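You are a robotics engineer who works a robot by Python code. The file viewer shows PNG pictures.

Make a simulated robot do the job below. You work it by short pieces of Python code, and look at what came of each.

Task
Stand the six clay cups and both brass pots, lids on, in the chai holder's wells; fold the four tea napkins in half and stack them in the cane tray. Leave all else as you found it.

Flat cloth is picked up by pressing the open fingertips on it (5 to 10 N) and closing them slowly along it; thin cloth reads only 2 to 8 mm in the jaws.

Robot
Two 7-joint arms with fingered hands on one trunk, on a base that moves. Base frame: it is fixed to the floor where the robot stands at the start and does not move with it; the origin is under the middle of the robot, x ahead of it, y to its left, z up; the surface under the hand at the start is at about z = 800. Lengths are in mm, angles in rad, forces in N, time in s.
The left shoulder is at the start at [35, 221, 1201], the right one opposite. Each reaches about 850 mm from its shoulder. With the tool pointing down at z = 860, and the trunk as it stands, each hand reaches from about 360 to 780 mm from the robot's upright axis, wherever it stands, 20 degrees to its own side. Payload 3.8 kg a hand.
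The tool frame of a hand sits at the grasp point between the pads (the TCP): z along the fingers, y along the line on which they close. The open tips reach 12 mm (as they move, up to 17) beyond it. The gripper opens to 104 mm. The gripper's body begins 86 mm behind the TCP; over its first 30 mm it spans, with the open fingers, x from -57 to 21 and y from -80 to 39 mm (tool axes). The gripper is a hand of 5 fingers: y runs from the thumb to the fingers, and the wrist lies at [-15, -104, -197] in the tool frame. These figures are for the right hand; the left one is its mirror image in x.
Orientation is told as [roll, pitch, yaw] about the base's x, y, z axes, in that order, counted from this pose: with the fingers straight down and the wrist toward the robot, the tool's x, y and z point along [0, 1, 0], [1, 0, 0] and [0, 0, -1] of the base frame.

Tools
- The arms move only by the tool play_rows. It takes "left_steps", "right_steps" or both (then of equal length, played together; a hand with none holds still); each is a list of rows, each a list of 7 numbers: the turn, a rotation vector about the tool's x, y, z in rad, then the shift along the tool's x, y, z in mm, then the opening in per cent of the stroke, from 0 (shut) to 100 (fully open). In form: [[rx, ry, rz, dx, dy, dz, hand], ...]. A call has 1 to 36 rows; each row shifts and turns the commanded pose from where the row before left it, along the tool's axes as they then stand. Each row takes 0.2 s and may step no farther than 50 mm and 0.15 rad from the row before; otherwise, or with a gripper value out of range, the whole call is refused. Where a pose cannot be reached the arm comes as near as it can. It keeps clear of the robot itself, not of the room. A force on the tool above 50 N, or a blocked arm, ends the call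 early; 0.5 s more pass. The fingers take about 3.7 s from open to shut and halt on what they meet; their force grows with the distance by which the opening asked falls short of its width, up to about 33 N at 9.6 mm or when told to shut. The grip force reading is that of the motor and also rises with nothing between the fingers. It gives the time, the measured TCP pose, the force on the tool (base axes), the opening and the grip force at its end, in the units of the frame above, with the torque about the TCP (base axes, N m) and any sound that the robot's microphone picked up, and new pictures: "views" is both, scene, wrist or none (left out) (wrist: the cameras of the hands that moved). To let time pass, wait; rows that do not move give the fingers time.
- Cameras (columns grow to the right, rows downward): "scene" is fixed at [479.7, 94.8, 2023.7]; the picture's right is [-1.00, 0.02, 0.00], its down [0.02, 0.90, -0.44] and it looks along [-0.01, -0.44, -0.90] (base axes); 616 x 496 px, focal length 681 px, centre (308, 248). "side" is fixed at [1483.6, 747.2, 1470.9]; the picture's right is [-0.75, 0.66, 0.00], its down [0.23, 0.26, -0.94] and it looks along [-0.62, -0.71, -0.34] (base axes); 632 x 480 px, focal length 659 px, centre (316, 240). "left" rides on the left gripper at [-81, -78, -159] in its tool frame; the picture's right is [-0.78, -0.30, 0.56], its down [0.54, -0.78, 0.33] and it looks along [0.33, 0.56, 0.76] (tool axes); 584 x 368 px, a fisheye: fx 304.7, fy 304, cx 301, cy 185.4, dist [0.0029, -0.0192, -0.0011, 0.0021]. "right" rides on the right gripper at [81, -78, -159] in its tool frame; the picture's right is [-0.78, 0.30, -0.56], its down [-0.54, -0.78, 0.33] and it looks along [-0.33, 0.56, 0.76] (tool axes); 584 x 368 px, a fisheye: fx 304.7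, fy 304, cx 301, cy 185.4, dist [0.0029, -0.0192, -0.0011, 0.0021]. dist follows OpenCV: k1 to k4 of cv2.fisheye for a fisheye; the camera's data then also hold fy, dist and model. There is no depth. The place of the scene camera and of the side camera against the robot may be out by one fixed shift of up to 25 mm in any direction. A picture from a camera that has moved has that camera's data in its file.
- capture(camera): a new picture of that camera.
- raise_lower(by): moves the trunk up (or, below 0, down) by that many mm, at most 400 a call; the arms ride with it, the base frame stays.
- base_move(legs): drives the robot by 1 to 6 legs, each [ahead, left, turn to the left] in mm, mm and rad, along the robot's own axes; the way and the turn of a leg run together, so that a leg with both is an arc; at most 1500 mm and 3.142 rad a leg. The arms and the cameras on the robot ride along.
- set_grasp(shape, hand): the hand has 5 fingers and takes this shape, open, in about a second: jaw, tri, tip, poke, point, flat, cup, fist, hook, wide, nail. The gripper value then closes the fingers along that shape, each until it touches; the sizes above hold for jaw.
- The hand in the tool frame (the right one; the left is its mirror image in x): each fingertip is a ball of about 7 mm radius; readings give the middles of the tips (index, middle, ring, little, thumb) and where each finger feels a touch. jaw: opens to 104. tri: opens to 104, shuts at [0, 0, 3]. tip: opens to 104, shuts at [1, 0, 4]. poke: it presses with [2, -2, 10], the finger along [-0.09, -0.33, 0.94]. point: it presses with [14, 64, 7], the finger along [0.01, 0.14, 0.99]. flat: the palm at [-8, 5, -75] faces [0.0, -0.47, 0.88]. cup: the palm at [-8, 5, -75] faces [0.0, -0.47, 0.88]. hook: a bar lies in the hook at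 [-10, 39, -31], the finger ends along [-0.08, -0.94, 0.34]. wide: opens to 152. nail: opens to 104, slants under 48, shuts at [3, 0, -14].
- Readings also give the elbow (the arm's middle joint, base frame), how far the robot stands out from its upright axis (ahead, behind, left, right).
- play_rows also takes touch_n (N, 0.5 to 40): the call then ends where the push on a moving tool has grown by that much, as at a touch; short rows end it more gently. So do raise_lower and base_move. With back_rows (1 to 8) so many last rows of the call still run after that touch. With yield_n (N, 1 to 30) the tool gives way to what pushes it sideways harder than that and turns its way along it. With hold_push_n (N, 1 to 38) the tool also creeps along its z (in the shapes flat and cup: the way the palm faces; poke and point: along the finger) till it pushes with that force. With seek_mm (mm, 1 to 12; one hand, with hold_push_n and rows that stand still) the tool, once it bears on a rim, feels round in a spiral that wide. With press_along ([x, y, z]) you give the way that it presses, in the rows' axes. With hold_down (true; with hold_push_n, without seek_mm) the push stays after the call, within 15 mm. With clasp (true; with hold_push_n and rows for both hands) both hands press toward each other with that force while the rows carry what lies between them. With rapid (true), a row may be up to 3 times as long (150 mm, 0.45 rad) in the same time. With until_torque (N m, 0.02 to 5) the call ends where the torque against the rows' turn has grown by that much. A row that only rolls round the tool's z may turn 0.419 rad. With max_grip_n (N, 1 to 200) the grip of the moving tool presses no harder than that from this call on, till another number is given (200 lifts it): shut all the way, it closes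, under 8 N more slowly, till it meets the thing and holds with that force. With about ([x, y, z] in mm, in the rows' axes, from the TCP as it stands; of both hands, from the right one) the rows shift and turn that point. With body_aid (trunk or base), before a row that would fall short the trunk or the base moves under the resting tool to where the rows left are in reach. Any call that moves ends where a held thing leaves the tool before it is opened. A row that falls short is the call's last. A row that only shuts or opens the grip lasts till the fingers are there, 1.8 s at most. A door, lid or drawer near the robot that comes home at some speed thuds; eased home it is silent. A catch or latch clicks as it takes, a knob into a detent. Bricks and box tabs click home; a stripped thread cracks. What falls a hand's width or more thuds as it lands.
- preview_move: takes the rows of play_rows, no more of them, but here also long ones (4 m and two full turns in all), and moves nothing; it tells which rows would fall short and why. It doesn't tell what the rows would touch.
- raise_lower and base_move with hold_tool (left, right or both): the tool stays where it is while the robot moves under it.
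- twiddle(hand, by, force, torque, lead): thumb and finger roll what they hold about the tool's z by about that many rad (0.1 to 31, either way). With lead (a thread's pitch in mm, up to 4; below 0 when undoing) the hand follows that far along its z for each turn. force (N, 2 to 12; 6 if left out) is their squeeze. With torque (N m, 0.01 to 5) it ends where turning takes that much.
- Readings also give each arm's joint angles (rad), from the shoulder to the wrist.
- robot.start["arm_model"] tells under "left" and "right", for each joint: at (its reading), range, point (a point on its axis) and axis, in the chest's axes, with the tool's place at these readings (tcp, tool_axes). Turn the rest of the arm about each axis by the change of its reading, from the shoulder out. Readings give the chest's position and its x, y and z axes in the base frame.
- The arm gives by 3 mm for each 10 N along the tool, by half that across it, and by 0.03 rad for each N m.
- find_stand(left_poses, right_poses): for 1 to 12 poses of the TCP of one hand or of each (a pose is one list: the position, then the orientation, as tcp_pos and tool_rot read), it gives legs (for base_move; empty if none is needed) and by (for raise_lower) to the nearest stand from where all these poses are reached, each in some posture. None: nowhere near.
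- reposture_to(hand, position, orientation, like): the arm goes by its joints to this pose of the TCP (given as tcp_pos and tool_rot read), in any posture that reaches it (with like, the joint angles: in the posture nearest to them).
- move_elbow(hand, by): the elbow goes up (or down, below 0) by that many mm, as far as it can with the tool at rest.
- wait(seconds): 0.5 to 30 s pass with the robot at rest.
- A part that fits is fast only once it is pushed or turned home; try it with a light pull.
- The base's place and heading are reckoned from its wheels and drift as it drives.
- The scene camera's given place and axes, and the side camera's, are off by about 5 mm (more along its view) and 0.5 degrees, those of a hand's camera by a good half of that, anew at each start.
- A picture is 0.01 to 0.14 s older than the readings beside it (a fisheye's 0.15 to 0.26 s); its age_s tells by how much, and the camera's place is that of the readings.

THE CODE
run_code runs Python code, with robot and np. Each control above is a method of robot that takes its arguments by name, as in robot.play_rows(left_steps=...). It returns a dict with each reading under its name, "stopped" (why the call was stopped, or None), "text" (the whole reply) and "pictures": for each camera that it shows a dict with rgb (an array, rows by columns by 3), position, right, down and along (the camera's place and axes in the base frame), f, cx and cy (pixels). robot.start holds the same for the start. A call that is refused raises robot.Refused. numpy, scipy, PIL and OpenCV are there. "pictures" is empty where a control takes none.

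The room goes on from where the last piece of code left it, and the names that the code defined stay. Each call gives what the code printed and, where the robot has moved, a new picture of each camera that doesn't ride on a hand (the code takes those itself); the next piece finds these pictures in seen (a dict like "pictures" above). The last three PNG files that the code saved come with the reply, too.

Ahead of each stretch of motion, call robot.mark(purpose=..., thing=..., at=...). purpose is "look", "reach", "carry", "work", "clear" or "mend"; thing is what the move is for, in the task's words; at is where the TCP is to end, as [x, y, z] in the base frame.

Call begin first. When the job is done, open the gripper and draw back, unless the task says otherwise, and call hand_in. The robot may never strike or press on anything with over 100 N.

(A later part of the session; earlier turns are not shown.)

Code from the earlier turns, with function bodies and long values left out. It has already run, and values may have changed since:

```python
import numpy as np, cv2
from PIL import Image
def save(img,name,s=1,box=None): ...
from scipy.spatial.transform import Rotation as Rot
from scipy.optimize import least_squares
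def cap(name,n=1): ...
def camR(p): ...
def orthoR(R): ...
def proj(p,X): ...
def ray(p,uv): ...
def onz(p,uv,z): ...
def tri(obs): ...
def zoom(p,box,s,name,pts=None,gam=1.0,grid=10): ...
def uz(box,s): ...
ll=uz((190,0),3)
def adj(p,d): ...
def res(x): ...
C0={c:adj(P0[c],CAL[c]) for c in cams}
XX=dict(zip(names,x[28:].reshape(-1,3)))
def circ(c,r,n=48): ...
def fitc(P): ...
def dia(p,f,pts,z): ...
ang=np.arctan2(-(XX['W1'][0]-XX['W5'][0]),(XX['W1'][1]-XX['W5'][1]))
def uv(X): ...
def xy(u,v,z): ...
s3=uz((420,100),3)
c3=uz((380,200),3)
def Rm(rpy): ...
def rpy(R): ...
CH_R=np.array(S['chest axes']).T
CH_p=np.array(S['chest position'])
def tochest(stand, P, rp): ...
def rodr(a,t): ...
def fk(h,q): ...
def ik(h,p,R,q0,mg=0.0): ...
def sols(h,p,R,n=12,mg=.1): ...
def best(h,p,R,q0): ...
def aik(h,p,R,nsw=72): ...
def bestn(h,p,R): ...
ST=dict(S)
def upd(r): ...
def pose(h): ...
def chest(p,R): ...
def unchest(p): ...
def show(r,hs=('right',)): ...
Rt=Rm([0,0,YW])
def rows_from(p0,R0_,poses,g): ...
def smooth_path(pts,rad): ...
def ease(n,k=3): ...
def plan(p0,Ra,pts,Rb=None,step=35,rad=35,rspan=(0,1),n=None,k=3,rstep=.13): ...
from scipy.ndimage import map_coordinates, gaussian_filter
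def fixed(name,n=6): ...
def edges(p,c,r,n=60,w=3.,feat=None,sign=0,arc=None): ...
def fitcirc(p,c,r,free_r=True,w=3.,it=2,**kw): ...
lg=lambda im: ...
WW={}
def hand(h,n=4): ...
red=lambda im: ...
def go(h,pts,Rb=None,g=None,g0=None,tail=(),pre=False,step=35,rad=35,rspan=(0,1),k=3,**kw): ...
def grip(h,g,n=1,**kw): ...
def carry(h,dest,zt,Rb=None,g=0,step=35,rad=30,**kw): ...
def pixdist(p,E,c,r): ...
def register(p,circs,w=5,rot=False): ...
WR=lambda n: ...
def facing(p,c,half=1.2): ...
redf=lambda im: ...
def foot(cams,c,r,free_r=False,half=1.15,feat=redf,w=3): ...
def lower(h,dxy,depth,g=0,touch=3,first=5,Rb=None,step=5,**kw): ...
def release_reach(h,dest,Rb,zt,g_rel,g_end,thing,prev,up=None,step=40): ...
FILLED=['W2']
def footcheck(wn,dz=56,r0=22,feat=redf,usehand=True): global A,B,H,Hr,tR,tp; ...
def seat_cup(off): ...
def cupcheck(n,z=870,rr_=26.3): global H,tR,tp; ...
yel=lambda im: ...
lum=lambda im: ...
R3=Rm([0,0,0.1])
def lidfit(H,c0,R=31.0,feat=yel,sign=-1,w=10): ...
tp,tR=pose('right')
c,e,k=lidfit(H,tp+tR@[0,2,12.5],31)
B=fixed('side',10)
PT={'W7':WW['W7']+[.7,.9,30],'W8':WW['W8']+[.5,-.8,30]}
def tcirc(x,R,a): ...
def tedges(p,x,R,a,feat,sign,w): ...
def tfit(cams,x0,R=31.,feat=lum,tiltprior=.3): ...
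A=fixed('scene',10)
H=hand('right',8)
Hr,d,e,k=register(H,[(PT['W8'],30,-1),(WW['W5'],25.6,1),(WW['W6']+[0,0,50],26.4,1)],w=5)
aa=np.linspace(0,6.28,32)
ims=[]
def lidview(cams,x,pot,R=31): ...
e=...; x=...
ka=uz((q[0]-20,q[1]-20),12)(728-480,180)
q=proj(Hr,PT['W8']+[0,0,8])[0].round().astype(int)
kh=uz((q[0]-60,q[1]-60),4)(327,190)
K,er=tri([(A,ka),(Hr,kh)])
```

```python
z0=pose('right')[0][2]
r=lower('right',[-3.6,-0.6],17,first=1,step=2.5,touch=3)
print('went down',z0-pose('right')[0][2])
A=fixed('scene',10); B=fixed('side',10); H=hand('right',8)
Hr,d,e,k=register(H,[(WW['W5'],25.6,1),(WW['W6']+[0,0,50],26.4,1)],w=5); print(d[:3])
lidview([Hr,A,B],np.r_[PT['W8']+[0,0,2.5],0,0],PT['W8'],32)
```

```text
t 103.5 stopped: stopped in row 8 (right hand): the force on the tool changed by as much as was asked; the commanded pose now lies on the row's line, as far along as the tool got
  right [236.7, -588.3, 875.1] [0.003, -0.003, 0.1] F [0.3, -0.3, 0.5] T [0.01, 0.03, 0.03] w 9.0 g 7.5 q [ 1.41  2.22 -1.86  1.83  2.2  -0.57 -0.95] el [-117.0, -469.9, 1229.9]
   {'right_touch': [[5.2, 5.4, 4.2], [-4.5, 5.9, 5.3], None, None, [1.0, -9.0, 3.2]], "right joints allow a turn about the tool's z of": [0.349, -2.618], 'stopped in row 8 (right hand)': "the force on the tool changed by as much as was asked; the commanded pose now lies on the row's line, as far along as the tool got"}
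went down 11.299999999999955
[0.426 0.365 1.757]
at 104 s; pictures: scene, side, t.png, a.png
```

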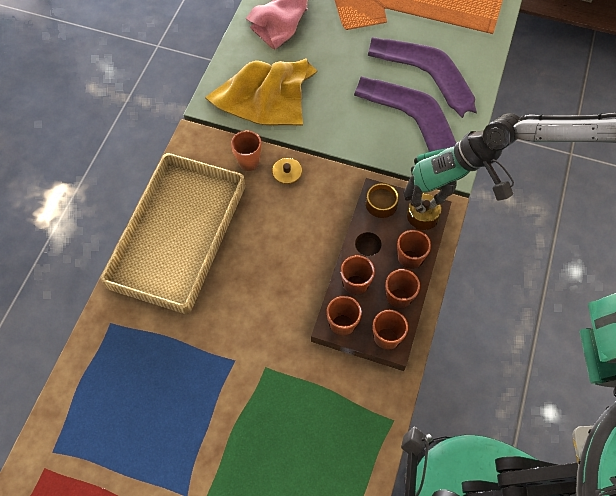

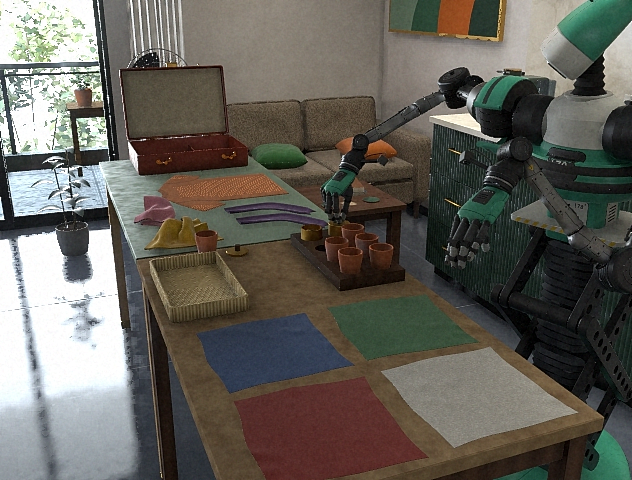

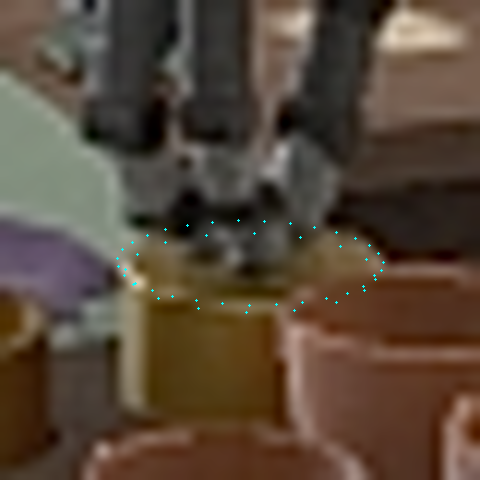

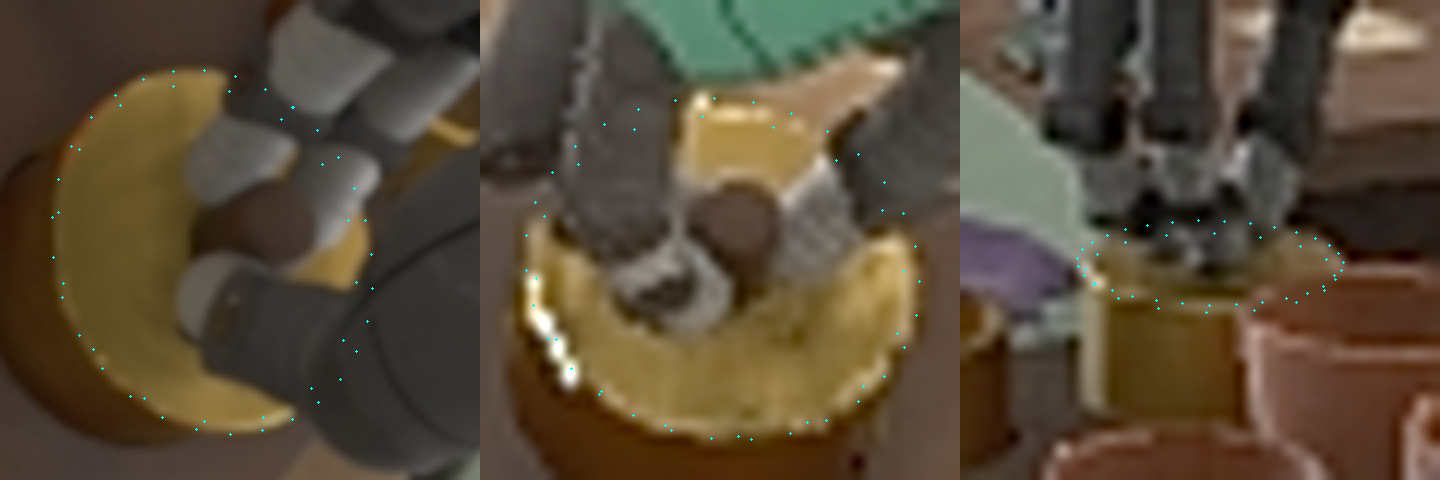

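```python
robot.mark(purpose='work',thing='first lid',at=pose('right')[0].tolist())
r=upd(robot.play_rows(right_steps=[[0,0,0,0,0,0,0.]]*5,hold_push_n=12)); show(r); print([l for l in r['text'].split('\n') if 'sound' in l or 'click' in l or 'push' in l])
A=fixed('scene',10); B=fixed('side',10); H=hand('right',8)
Hr,d,e,k=register(H,[(WW['W5'],25.6,1),(WW['W6']+[0,0,50],26.4,1)],w=5); print(d[:3])
lidview([Hr,A,B],np.r_[PT['W8']+[0,0,2.5],0,0],PT['W8'],32)
```

```text
t 104.7 stopped: None
  right [236.7, -587.9, 875.1] [0.002, -0.005, 0.098] F [-1.2, -0.1, 11.4] T [0.05, 0.12, -0.01] w 8.0 g 9.0 q [ 1.41  2.22 -1.86  1.83  2.2  -0.56 -0.95] el [-115.8, -470.9, 1229.1]
   {'left_mean force': [-0.23, -0.27, 0.05], 'right_mean force': [-0.84, -0.09, 8.98], 'right_touch': [[6.5, 5.7, 5.2], [-5.0, 6.4, 3.4], None, None, [2.3, -11.5, 7.6]], "right joints allow a turn about the tool's z of": [0.349, -2.618]}
[]
[1.262 0.251 3.36 ]
at 105 s; pictures: scene, side, t.png, a.png
```

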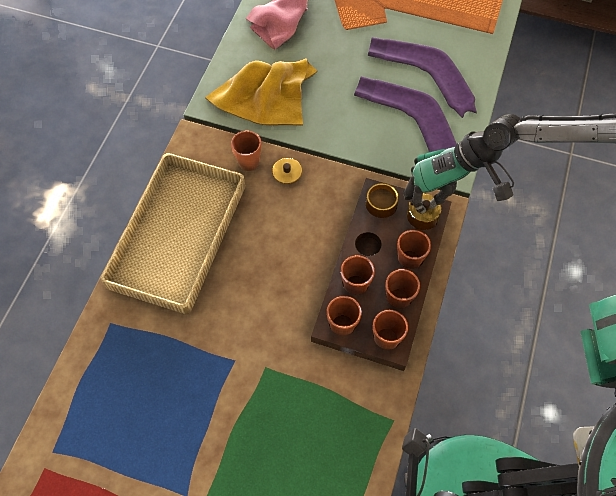

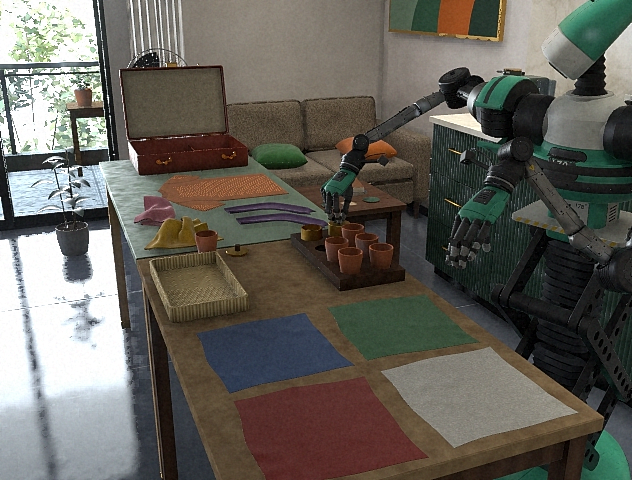

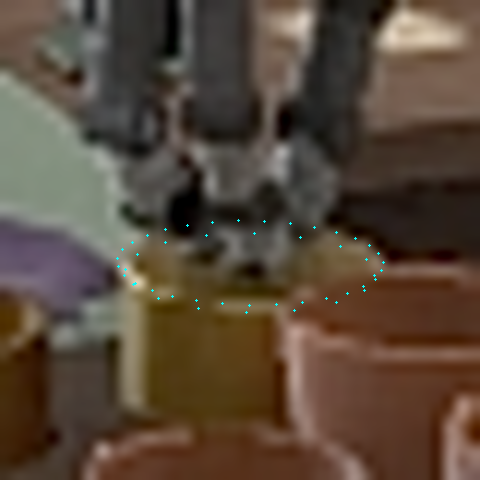

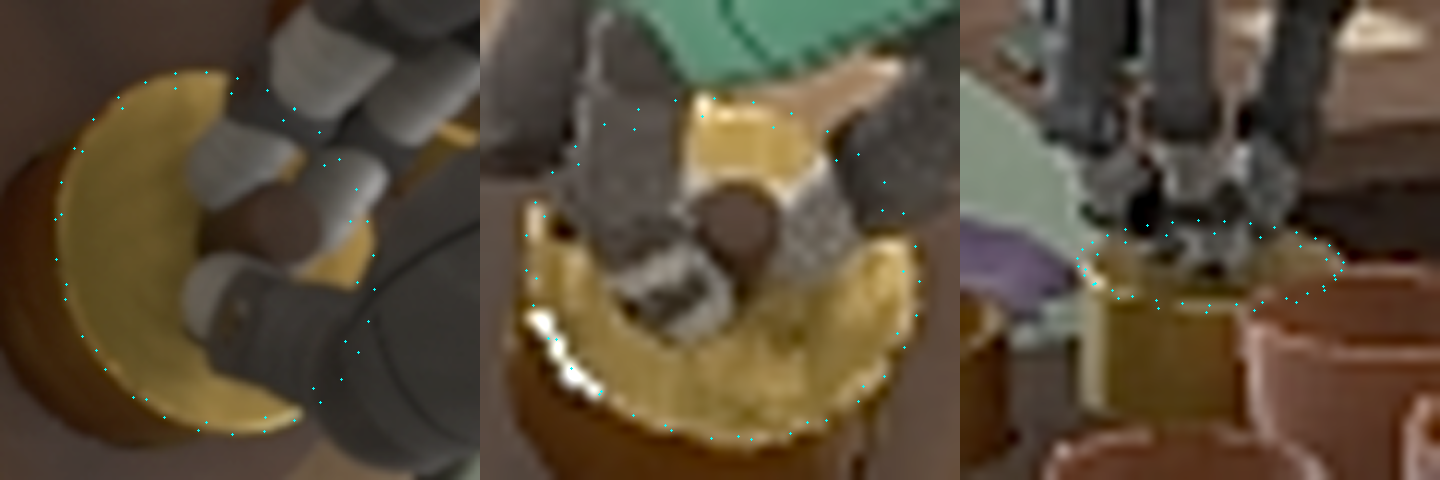

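```python
p,R=pose('right')
robot.mark(purpose='clear',thing='first lid',at=[float(p[0]+45),float(p[1]-15),930.])
ps=[(p+[0,0,3],R),(p+[0,0,4],R),(p+[0,0,6],R)]+plan(p+[0,0,6],R,[[p[0],p[1],930],[p[0]+70,p[1]-10,945]],step=30,rad=30)
r=upd(robot.play_rows(right_steps=rows_from(p,R,ps,[30,35,45]+[78]*(len(ps)-3)))); show(r)
print('bolt',tri([(C0['scene'],c3(147,713)),(C0['left'],ll(1115,941))]))
for z in (150,250,350):
    print(z,'scene',onz(C0['scene'],[c3(*q) for q in [(108,860),(112,810),(140,750),(200,712),(280,705),(400,735),(470,775)]],z)[:,:2].round(0).tolist())
    print(z,'left',onz(C0['left'],[ll(*q) for q in [(730,1100),(850,1035),(960,982),(1040,958),(1110,975),(1155,1030),(1166,1095)]],z)[:,:2].round(0).tolist())
    print(z,'side',onz(C0['side'],[s3(*q) for q in [(550,990),(600,1030),(628,1100),(630,1138),(350,1100),(230,1138)]],z)[:,:2].round(0).tolist())
A=fixed('scene',10); B=fixed('side',10)
lidview([A,B],np.r_[PT['W8']+[0,0,2.5],0,0],PT['W8'],32)
```

```text
t 107.7 stopped: None
  right [306.4, -598.9, 938.6] [0.005, -0.002, 0.099] F [0.2, -0.2, -0.3] T [0.03, 0.0, 0.02] w 81.8 g 0.0 q [ 1.31  2.09 -1.58  1.76  2.13 -0.69 -0.72] el [-77.1, -488.9, 1241.1]
   {"right joints allow a turn about the tool's z of": [0.349, -2.618]}
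bolt (array([ 114.039, -329.613,  -89.969]), [array([-1.8, -1.2]), array([-0.3,  1.7])])
150 scene [[198.0, -157.0], [190.0, -198.0], [161.0, -249.0], [104.0, -281.0], [31.0, -286.0], [-73.0, -257.0], [-129.0, -222.0]]
150 left [[221.0, 147.0], [230.0, 6.0], [222.0, -119.0], [197.0, -205.0], [135.0, -266.0], [48.0, -291.0], [-29.0, -280.0]]
150 side [[-416.0, -13.0], [-389.0, 55.0], [-301.0, 125.0], [-247.0, 152.0], [-91.0, -59.0], [48.0, -106.0]]
250 scene [[213.0, -145.0], [206.0, -184.0], [178.0, -232.0], [124.0, -262.0], [55.0, -267.0], [-43.0, -240.0], [-96.0, -206.0]]
250 left [[234.0, 124.0], [242.0, -3.0], [235.0, -116.0], [213.0, -193.0], [157.0, -248.0], [78.0, -270.0], [9.0, -260.0]]
250 side [[-272.0, 43.0], [-247.0, 106.0], [-165.0, 170.0], [-115.0, 195.0], [29.0, 1.0], [157.0, -43.0]]
350 scene [[228.0, -133.0], [222.0, -170.0], [195.0, -215.0], [144.0, -244.0], [80.0, -248.0], [-13.0, -223.0], [-64.0, -191.0]]
350 left [[247.0, 101.0], [254.0, -12.0], [248.0, -112.0], [228.0, -181.0], [178.0, -230.0], [109.0, -250.0], [47.0, -241.0]]
350 side [[-127.0, 99.0], [-105.0, 156.0], [-30.0, 216.0], [16.0, 239.0], [149.0, 60.0], [266.0, 20.0]]
at 108 s; pictures: scene, side, t.png, a.png
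```

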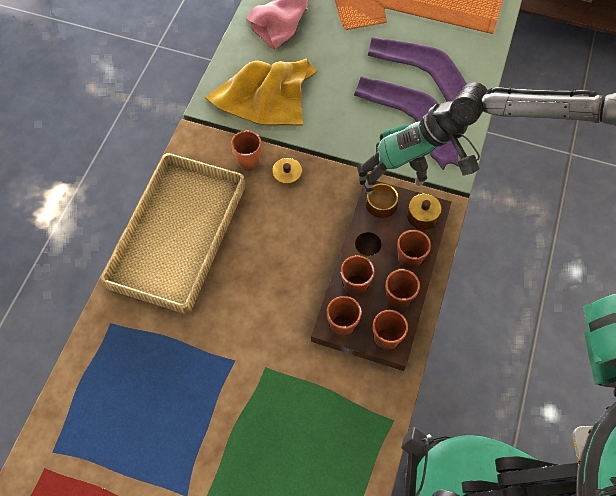

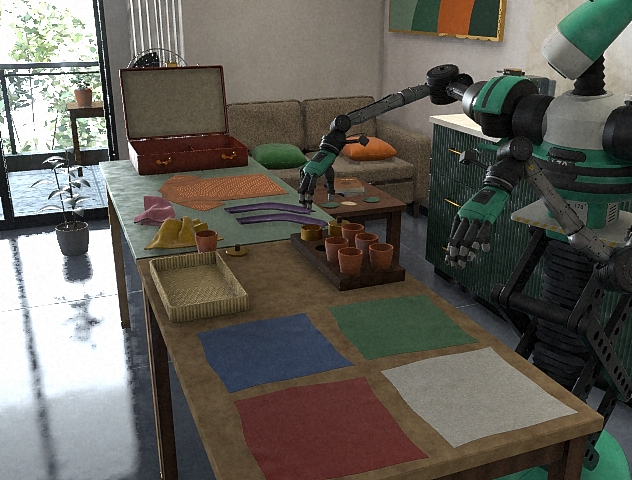

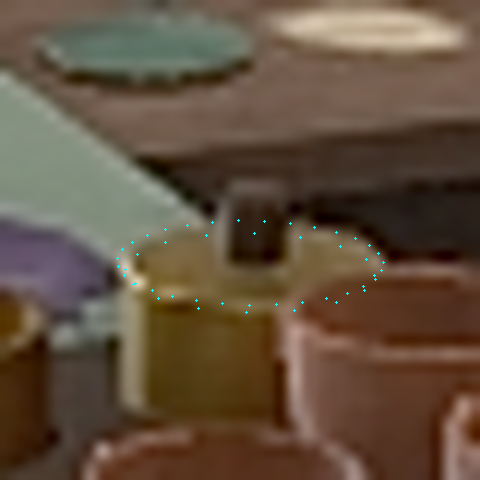

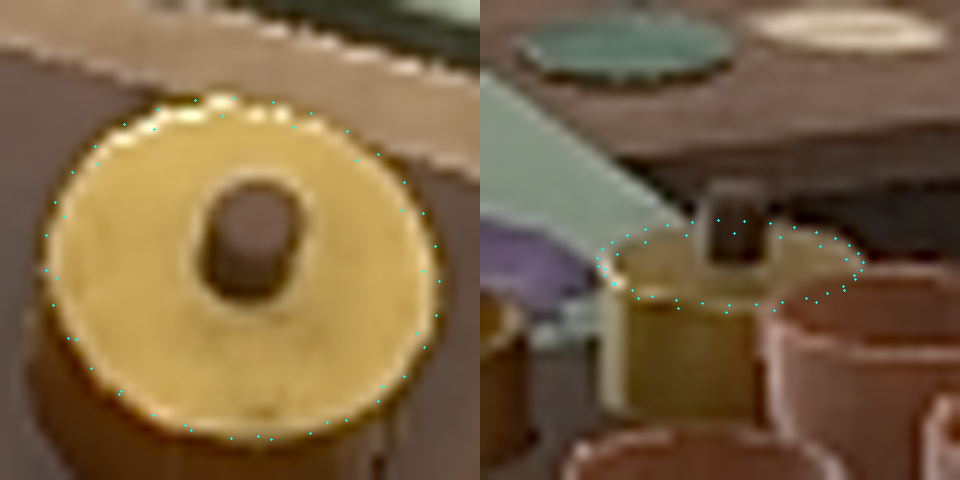

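```python
def chk(h,stand,P,rp):
    m,q,el=bestn(h,*tochest(stand,P,rp)); return '%5.2f'%m+('' if q is None else '(q4 %.2f el z %d)'%(q[3],(CH_R@el+CH_p)[2]))
for st in [(160,10,0),(150,0,0),(140,-20,0)]:
    print(st)
    print('  C5',[chk('right',st,[807,-503,855],[0,0,y]) for y in (-.6,-.45,-.3,-.1)])
    print('  W5',[chk('right',st,[510,-379,z],[0,0,y]) for y in (-.785,.785) for z in (865,950)])
    print('  W7',[chk('right',st,[510,-474,875],[0,0,y]) for y in (-.3,0,.4)],'K1',[chk('right',st,[721,-502,820],[0,0,y]) for y in (-.3,0)])
    for nm,u_ in (('green',504),('blue',799)):
        print(' ',nm,[chk(h,st,[u_,42+s*105,z],[0,0,0]) for h,s in (('left',1),('right',-1)) for z in (803,980)])
for st in [(160,-250,0),(160,-270,0)]:
    print(st)
    for u_,z,pt_ in ((955,1000,.6),(955,930,.6),(955,930,.45),(900,880,.4),(843,828,.3),(843,828,.0)):
        print('  ',u_,z,pt_,[chk(h,st,[u_,-296+s*105,z],[0,-pt_,0]) for h,s in (('left',1),('right',-1))], Rm([0,-pt_,0])[:,2].round(2))
for st in [(105,325,0),(100,280,0)]:
    for nm,u_ in (('white',506),('red',795)):
        print(st,nm,[chk(h,st,[u_,325+s*105,z],[0,0,0]) for h,s in (('left',1),('right',-1)) for z in (803,980)])
```

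```text
(160, 10, 0)
  C5 [' 0.80(q4 0.83 el z 1042)', ' 0.78(q4 0.82 el z 1044)', ' 0.74(q4 0.78 el z 1050)', ' 0.63(q4 0.67 el z 1066)']
  W5 [' 0.14(q4 2.38 el z 1151)', ' 0.03(q4 2.48 el z 1163)', ' 0.50(q4 2.02 el z 1069)', ' 0.41(q4 2.10 el z 1096)']
  W7 [' 0.36(q4 2.15 el z 1055)', ' 0.45(q4 2.06 el z 1046)', ' 0.61(q4 1.90 el z 1024)'] K1 [' 1.23(q4 1.27 el z 1133)', ' 1.12(q4 1.16 el z 1138)']
  green [' 0.16(q4 2.35 el z 973)', '-1.00', ' 0.24(q4 2.27 el z 1183)', '-1.00']
  blue [' 0.92(q4 1.22 el z 1095)', ' 0.90(q4 1.45 el z 1193)', ' 0.76(q4 1.14 el z 1095)', ' 0.87(q4 1.37 el z 1196)']
(150, 0, 0)
  C5 [' 0.75(q4 0.78 el z 1048)', ' 0.74(q4 0.77 el z 1050)', ' 0.70(q4 0.73 el z 1056)', ' 0.58(q4 0.62 el z 1072)']
  W5 [' 0.15(q4 2.36 el z 1166)', ' 0.05(q4 2.47 el z 1160)', ' 0.50(q4 2.01 el z 1083)', ' 0.41(q4 2.10 el z 1113)']
  W7 [' 0.36(q4 2.15 el z 1069)', ' 0.45(q4 2.07 el z 1060)', ' 0.60(q4 1.91 el z 1036)'] K1 [' 1.21(q4 1.25 el z 1131)', ' 1.10(q4 1.14 el z 1136)']
  green [' 0.18(q4 2.34 el z 975)', '-1.00', ' 0.28(q4 2.23 el z 1181)', ' 0.03(q4 2.48 el z 1452)']
  blue [' 0.91(q4 1.17 el z 1097)', ' 0.93(q4 1.40 el z 1195)', ' 0.70(q4 1.05 el z 1094)', ' 0.82(q4 1.30 el z 1194)']
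(140, -20, 0)
  C5 [' 0.73(q4 0.77 el z 1049)', ' 0.73(q4 0.76 el z 1050)', ' 0.69(q4 0.73 el z 1055)', ' 0.59(q4 0.62 el z 1071)']
  W5 [' 0.16(q4 2.35 el z 1178)', ' 0.06(q4 2.46 el z 1178)', ' 0.48(q4 2.04 el z 1095)', ' 0.39(q4 2.12 el z 1127)']
  W7 [' 0.34(q4 2.18 el z 1081)', ' 0.42(q4 2.10 el z 1071)', ' 0.57(q4 1.95 el z 1045)'] K1 [' 1.22(q4 1.26 el z 1126)', ' 1.12(q4 1.16 el z 1132)']
  green [' 0.19(q4 2.32 el z 980)', '-1.00', ' 0.34(q4 2.17 el z 1157)', ' 0.10(q4 2.41 el z 1446)']
  blue [' 0.92(q4 1.11 el z 1100)', ' 0.93(q4 1.35 el z 1198)', ' 0.61(q4 0.94 el z 1092)', ' 0.74(q4 1.20 el z 1189)']
(160, -250, 0)
   955 1000 0.6 [' 0.60(q4 0.85 el z 1154)', ' 0.83(q4 1.00 el z 1157)'] [ 0.56  0.   -0.83]
   955 930 0.6 ['-1.00', ' 0.76(q4 0.85 el z 1123)'] [ 0.56  0.   -0.83]
   955 930 0.45 ['-1.00', ' 0.70(q4 0.75 el z 1136)'] [ 0.43  0.   -0.9 ]
   900 880 0.4 [' 0.64(q4 0.94 el z 1104)', ' 0.87(q4 1.07 el z 1108)'] [ 0.39  0.   -0.92]
   843 828 0.3 [' 0.74(q4 1.14 el z 1085)', ' 0.96(q4 1.25 el z 1090)'] [ 0.3   0.   -0.96]
   843 828 0.0 [' 0.60(q4 0.85 el z 1107)', ' 0.83(q4 0.99 el z 1110)'] [ 0.  0. -1.]
(160, -270, 0)
   955 1000 0.6 [' 0.66(q4 0.90 el z 1147)', ' 0.79(q4 0.98 el z 1154)'] [ 0.56  0.   -0.83]
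   955 930 0.6 [' 0.58(q4 0.74 el z 1115)', ' 0.71(q4 0.83 el z 1121)'] [ 0.56  0.   -0.83]
   955 930 0.45 ['-1.00', ' 0.66(q4 0.72 el z 1134)'] [ 0.43  0.   -0.9 ]
   900 880 0.4 [' 0.70(q4 0.98 el z 1107)', ' 0.82(q4 1.05 el z 1115)'] [ 0.39  0.   -0.92]
   843 828 0.3 [' 0.79(q4 1.17 el z 1089)', ' 0.92(q4 1.23 el z 1086)'] [ 0.3   0.   -0.96]
   843 828 0.0 [' 0.66(q4 0.89 el z 1110)', ' 0.79(q4 0.97 el z 1117)'] [ 0.  0. -1.]
(105, 325, 0) white [' 0.35(q4 2.17 el z 967)', ' 0.11(q4 2.40 el z 999)', ' 0.35(q4 2.16 el z 1169)', ' 0.11(q4 2.40 el z 1370)']
(105, 325, 0) red [' 0.65(q4 0.80 el z 1102)', ' 0.80(q4 1.10 el z 1186)', ' 0.65(q4 0.80 el z 1101)', ' 0.80(q4 1.10 el z 1186)']
(100, 280, 0) white [' 0.32(q4 2.19 el z 968)', ' 0.08(q4 2.43 el z 973)', ' 0.42(q4 2.09 el z 1152)', ' 0.20(q4 2.32 el z 1375)']
(100, 280, 0) red [' 0.74(q4 0.81 el z 1107)', ' 0.89(q4 1.11 el z 1193)', '-1.00', ' 0.66(q4 0.98 el z 1190)']
at 108 s; pictures: none, as the robot has not moved
```

```python
def leg_to(u,v,head=None):
    x0,y0,h0=ST['robot x, y, heading']; head=ang if head is None else head
    d=xy(u,v,0)[:2]-[x0,y0]; th=head-h0; hm=h0+th/2
    c,s=np.cos(hm),np.sin(hm); k=1/np.sinc(th/2/np.pi)
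    return [float(k*(c*d[0]+s*d[1])),float(k*(-s*d[0]+c*d[1])),float(th)]
L=leg_to(150,3); print(L)
robot.mark(purpose='reach',thing='sixth clay cup',at=[*XX['C5'][:2],855])
r=upd(robot.base_move(legs=[L])); show(r,('left','right')); print(r['robot x, y, heading'],uv([*r['robot x, y, heading'][:2],0]),r['stands out'],r['chest position'])
H=hand('right',6); HL=cap('left',6)
pts=np.vstack([circ(WW[n]+[0,0,50],26.4,16) for n in ['W1','W2','W3','W4','W6']]+[circ(WW['W5'],25.6,16),circ(PT['W7'],30,16),circ(PT['W8']+[0,0,2.5],31.5,16),circ([512.3,-714,809.5],31.5,16),circ([594,-743,870],26.4,16)])
zoom(H,(0,0,584,368),2,'a.png',proj(H,pts),gam=.6)
NP=['bA','bB','bC','bD','gA','gB','gC','gD','rA','rB','wA','wB','wC']
zoom(HL,(0,0,584,368),2,'b.png',proj(HL,[XX[n] for n in NP]),gam=.7)
```

```text
[149.4987782752868, -26.437160646539706, -0.3414713776937447]
t 109.8 stopped: None
  left [547.4, -194.6, 989.5] [-0.002, -0.002, -0.332] F [-0.4, -0.2, -0.2] T [0.02, -0.06, 0.03] w 103.8 g 0.1 q [ 0.61  0.04 -0.72  2.11 -0.06 -1.99  0.7 ] el [399.1, 86.0, 958.1]
  right [236.6, -716.3, 938.0] [0.004, -0.004, -0.232] F [-0.1, 0.1, 0.2] T [-0.01, -0.01, 0.0] w 81.8 g 0.0 q [ 1.31  2.09 -1.58  1.76  2.13 -0.68 -0.72] el [-91.9, -486.9, 1241.1]
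[142.2, -52.0, -0.326] [151.402  -1.53    0.   ] [510.0, 360.0, 340.0, 680.0] [136.6, -49.2, 1203.4]
at 110 s; pictures: scene, side, a.png, b.png
```

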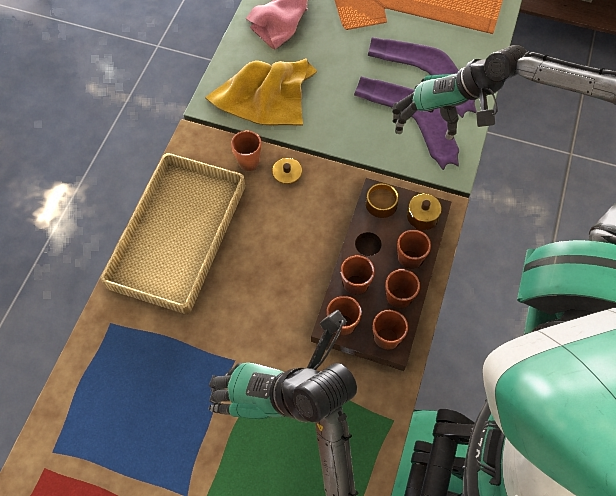

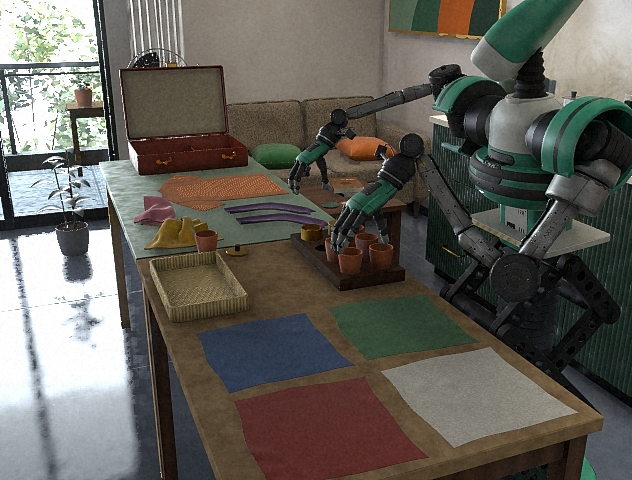

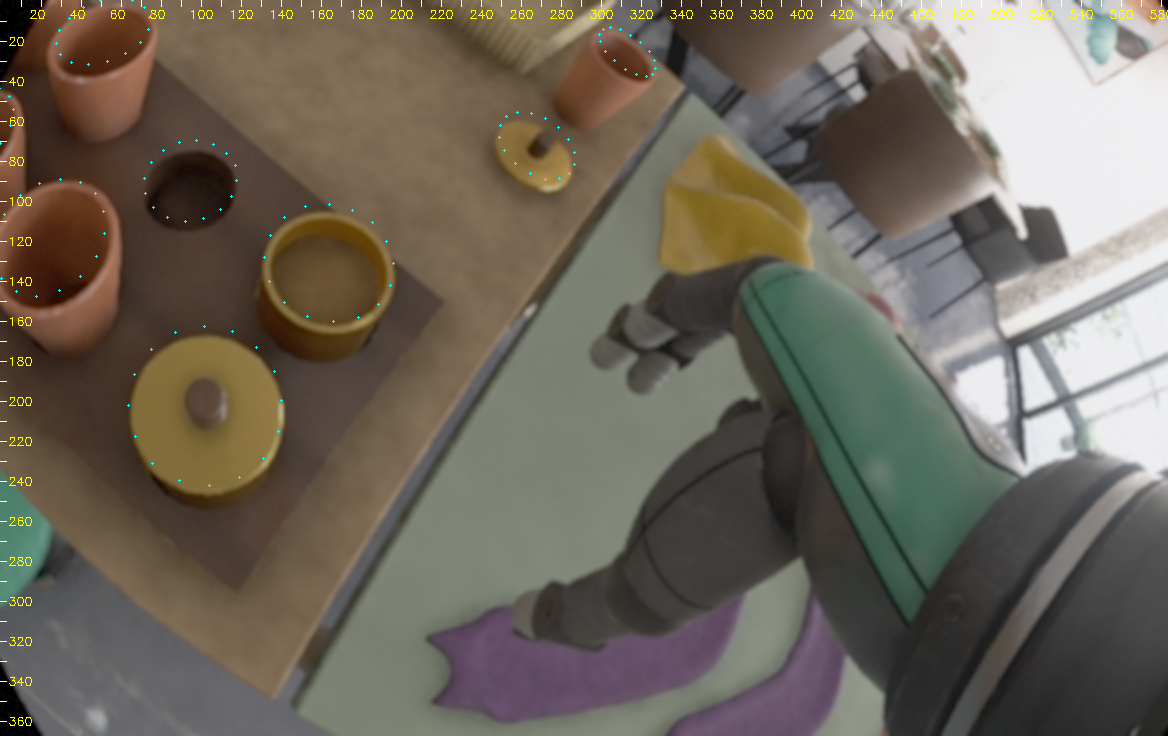

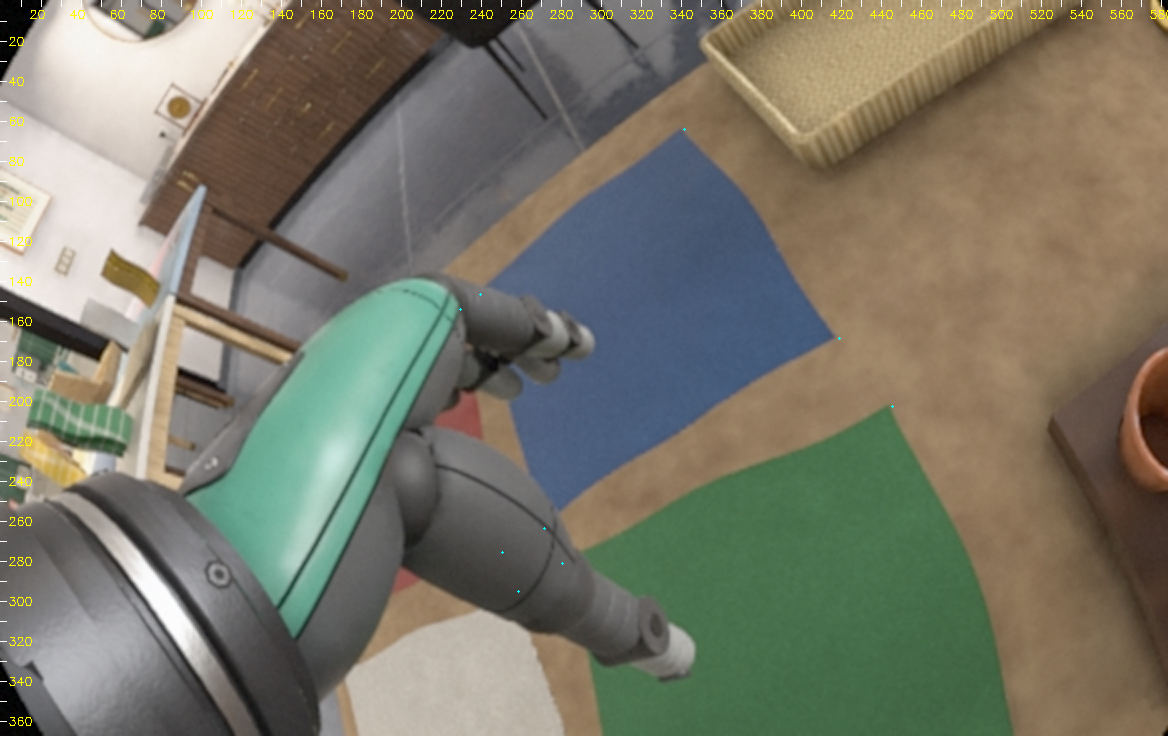

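```python
Hq=dict(H); Hq['position']=H['position']+[0,3,0]
Hr,d,e,k=register(Hq,[(WW['W5'],25.6,1),(PT['W7'],30,-1),(PT['W8']+[0,0,2.5],31.5,-1),(np.array([512.3,-714,809.5]),31.5,-1),(WW['W6']+[0,0,50],26.4,1),(WW['W3']+[0,0,50],26.4,1)],w=5); OFF=d[:3]+[0,3,0]; print(OFF,e,k)
zoom(Hr,(0,0,350,270),3,'b.png',proj(Hr,pts),gam=.6)
R5=Rm([0,0,ang-.4])
tg=np.array([594-OFF[0],-743-OFF[1],853])+R5@[0,1.5,0]
robot.mark(purpose='reach',thing='sixth clay cup',at=tg.tolist())
p,R=pose('right')
r=go('right',[[tg[0],tg[1],930],tg],R5,g=78,rad=40,rspan=(0,.75))
o=cupcheck('C5')
```

```text
[-0.763  1.631  2.264] 0.4055793366347875 332
t 113.2 stopped: None
  right [594.9, -744.8, 853.3] [-0.002, 0.003, -0.74] F [0.1, -0.1, 0.0] T [0.01, 0.01, 0.01] w 81.8 g 0.0 q [ 1.21  0.82 -1.16  0.74  1.07 -0.79  0.41] el [231.2, -519.9, 1116.2]
   {"right joints allow a turn about the tool's z of": [0.698, -0.349]}
C5 in tool [ -1.1  -6.  -16.7] 54.2 0.11 30
at 113 s; pictures: scene, side, b.png, a.png
```

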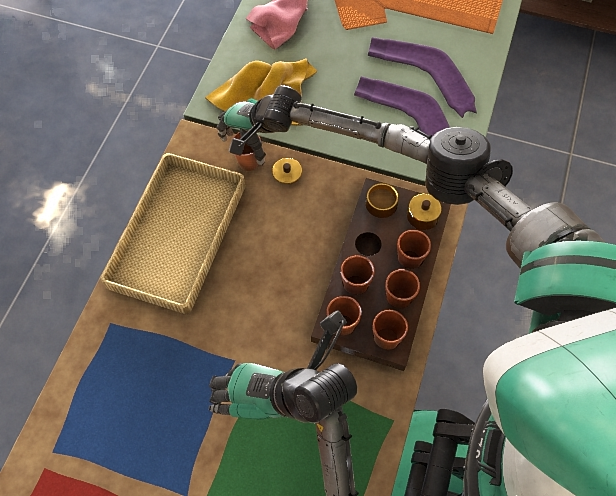

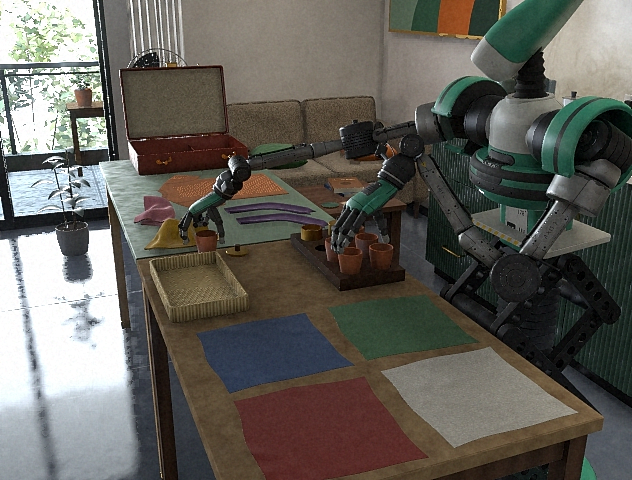

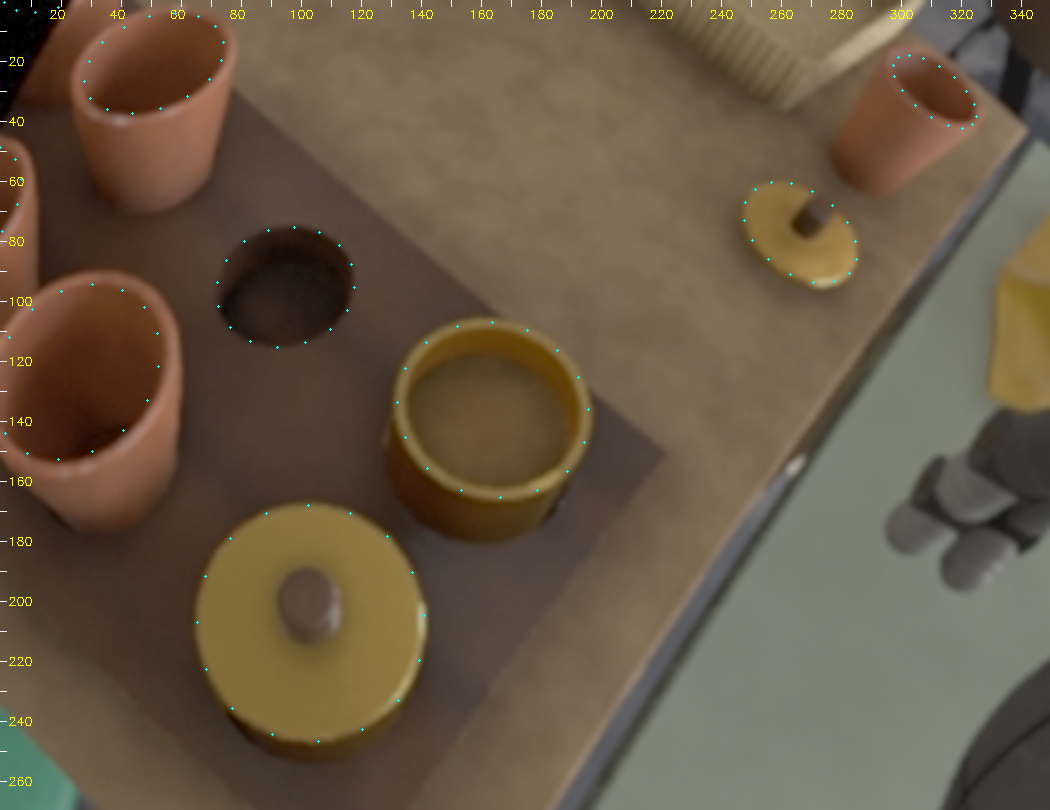

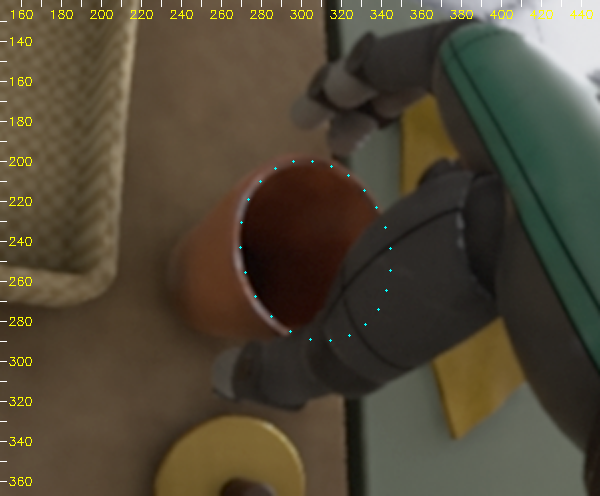

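```python
r=upd(robot.play_rows(right_steps=[[0,0,0,-2,-2,0,74.],[0,0,0,0,0,0,0.]],max_grip_n=10)); show(r)
assert 40<ST['right_gripper_width']<55
robot.mark(purpose='carry',thing='sixth clay cup',at=[*WW['W5'][:2],865])
r=carry('right',[*(WW['W5'][:2]+[1.5,-1]),896],920,Rt)
def footcheck2(wn,dz=55,r0=22,feat=redf):
    global H,A,B,Hr,tp,tR
    H=hand('right'); A=fixed('scene'); B=fixed('side'); tp,tR=pose('right')
    cs=[(WW['W5'],25.6,1),(PT['W7'],30,-1),(PT['W8']+[0,0,2.5],31.5,-1)]+[(WW[n]+[0,0,50],26.4,1) for n in ('W3','W4','W6')]
    Hr,d,e,k=register(H,cs); print('reg',d[:3].round(1),round(e,2),k)
    c0=tp+[0,1,-dz]
    for cs in ([A,B],[A,Hr],[B,Hr],[A,B,Hr]):
        try:
            c,r_,e=foot(cs,c0,r0,feat=feat); print('  foot-well',(c-WW[wn]).round(1),round(e,2))
        except Exception as ex: print(ex)
    ims=[]
    for p,half,s in ((Hr,60,4),(A,30,8),(B,30,8)):
        q=proj(p,WW[wn]+[0,0,15])[0].round().astype(int)
        zoom(p,(q[0]-half,q[1]-half,q[0]+half,q[1]+half),s,'/tmp/t.png',np.vstack([proj(p,circ(WW[wn],WR(wn),24)),proj(p,circ(c,r0,40))]),gam=.6,grid=0); ims.append(np.array(Image.open('/tmp/t.png')))
    Image.fromarray(np.hstack(ims)).save('a.png'); return c-WW[wn]
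off=footcheck2('W5')
```

```text
t 115.7 stopped: None
  right [592.1, -745.0, 853.3] [-0.002, 0.001, -0.74] F [-0.2, 0.1, 0.1] T [-0.01, -0.02, 0.01] w 47.8 g 9.7 q [ 1.21  0.83 -1.16  0.76  1.07 -0.79  0.42] el [226.9, -521.8, 1116.1]
   {'right_touch': [[7.8, 20.6, 3.9], [-6.6, 21.6, 3.0], None, None, [2.0, -33.0, 2.4]], "right joints allow a turn about the tool's z of": [0.873, -0.349]}
t 119.1 stopped: None
  right [355.7, -528.6, 896.0] [0.005, -0.005, 0.445] F [0.3, -0.4, -0.4] T [0.03, 0.06, 0.04] w 47.0 g 10.0 q [ 1.01  1.84 -1.35  2.05  2.08 -0.63 -0.9 ] el [-25.8, -533.0, 1234.0]
   {'right_touch': [[8.3, 20.0, 3.8], [-7.3, 22.4, 3.7], None, None, [1.8, -32.5, 2.8]], "right joints allow a turn about the tool's z of": [0.175, -2.793]}
reg [3.5 0.1 3. ] 0.84 204
  foot-well [ 2.8 -5.9 11.1] 0.13
  foot-well [ 3.2 -4.9 13.5] 0.15
  foot-well [ 3.9 -5.3 11.7] 0.17
  foot-well [ 3.6 -5.3 12.2] 0.22
at 119 s; pictures: scene, side, t.png, a.png
```

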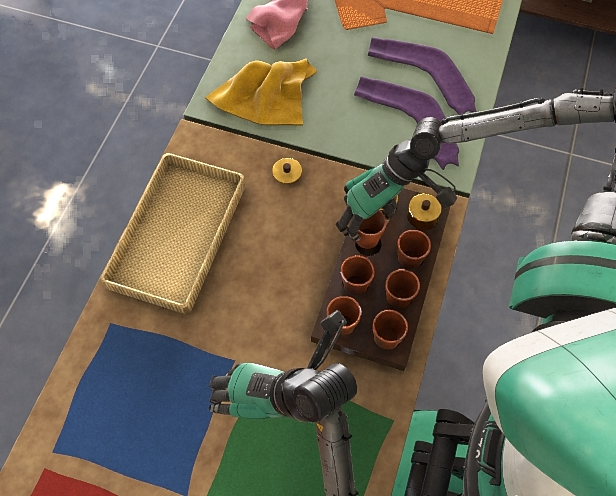

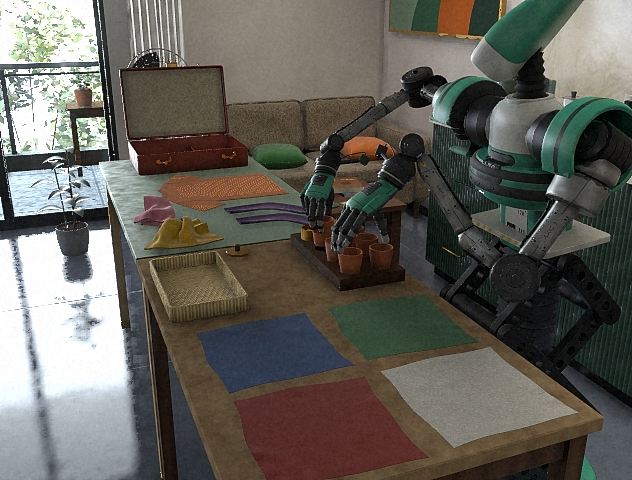

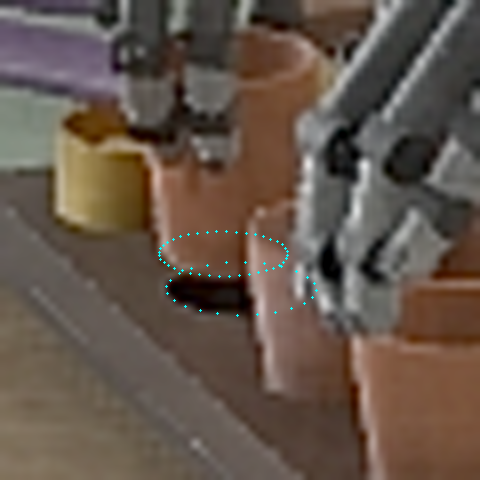

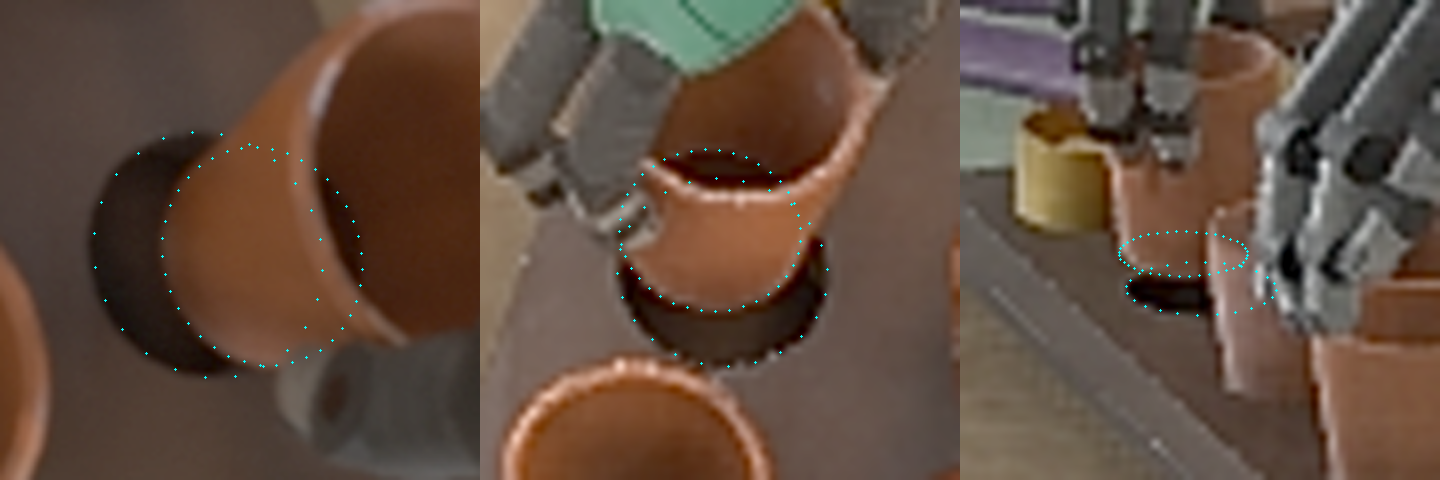

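```python
s=seat_cup(np.array([3.4,-5.5,11.6])); assert 18.5<s<25
FILLED.append('W5')
R6=Rm([0,0,-0.1]); tg=np.array([512.3-3,-714+1,825.])
p,R=pose('right')
robot.mark(purpose='clear',thing='sixth clay cup',at=[float(p[0]),float(p[1]),915.])
upd(robot.play_rows(right_steps=[[0,0,0,0,0,0,70.]])); print(ST['right_gripper_width'])
robot.mark(purpose='reach',thing='second lid',at=tg.tolist())
p,R=pose('right')
ps=plan(p,R,[[p[0],p[1],915],[tg[0],tg[1],900],tg],R6,step=30,rad=25,rspan=(.2,.8))
gs=[70 if q[0][2]<895 and i<4 else 38 for i,q in enumerate(ps)]; print(len(ps),gs)
r=upd(robot.play_rows(right_steps=rows_from(p,R,ps,gs))); show(r)
H=hand('right'); tp,tR=pose('right')
c,e,k=lidfit(H,tp+tR@[0,-3,17],31); lo_=tR.T@(c-tp); print(lo_.round(1),e,k)
zoom(H,(200,160,400,330),5,'a.png',np.vstack([proj(H,circ(c,31,24)),proj(H,circ(c+[0,0,17],7,12))]),gam=.7)
```

```text
t 121.5 stopped: stopped in row 8 (right hand): the force on the tool changed by as much as was asked; the commanded pose now lies on the row's line, as far along as the tool got
  right [352.7, -523.3, 862.8] [-0.002, 0.0, 0.445] F [0.2, -0.4, -1.0] T [0.08, -0.01, 0.03] w 47.0 g 10.6 q [ 0.97  1.8  -1.4   2.04  2.05 -0.54 -0.92] el [-17.0, -538.0, 1226.9]
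   {'right_touch': [[8.5, 20.1, 4.5], [-6.6, 22.1, 2.2], None, None, [0.7, -34.0, 2.9]], "right joints allow a turn about the tool's z of": [0.175, -2.793], 'stopped in row 8 (right hand)': "the force on the tool changed by as much as was asked; the commanded pose now lies on the row's line, as far along as the tool got"}
sunk 21.600000000000044
76.0
14 [70, 70, 38, 38, 38, 38, 38, 38, 38, 38, 38, 38, 38, 38]
t 126.2 stopped: None
  right [509.1, -713.0, 824.3] [0.005, 0.002, -0.101] F [-0.2, 0.5, -0.1] T [-0.05, -0.04, -0.04] w 38.0 g 0.1 q [ 1.03  1.14 -1.19  1.03  1.8  -0.69 -0.57] el [137.9, -551.0, 1121.9]
   {"right joints allow a turn about the tool's z of": [0.175, -0.524]}
[-1.8 -2.2 19.9] 0.19040390862157072 71
at 126 s; pictures: scene, side, a.png
```

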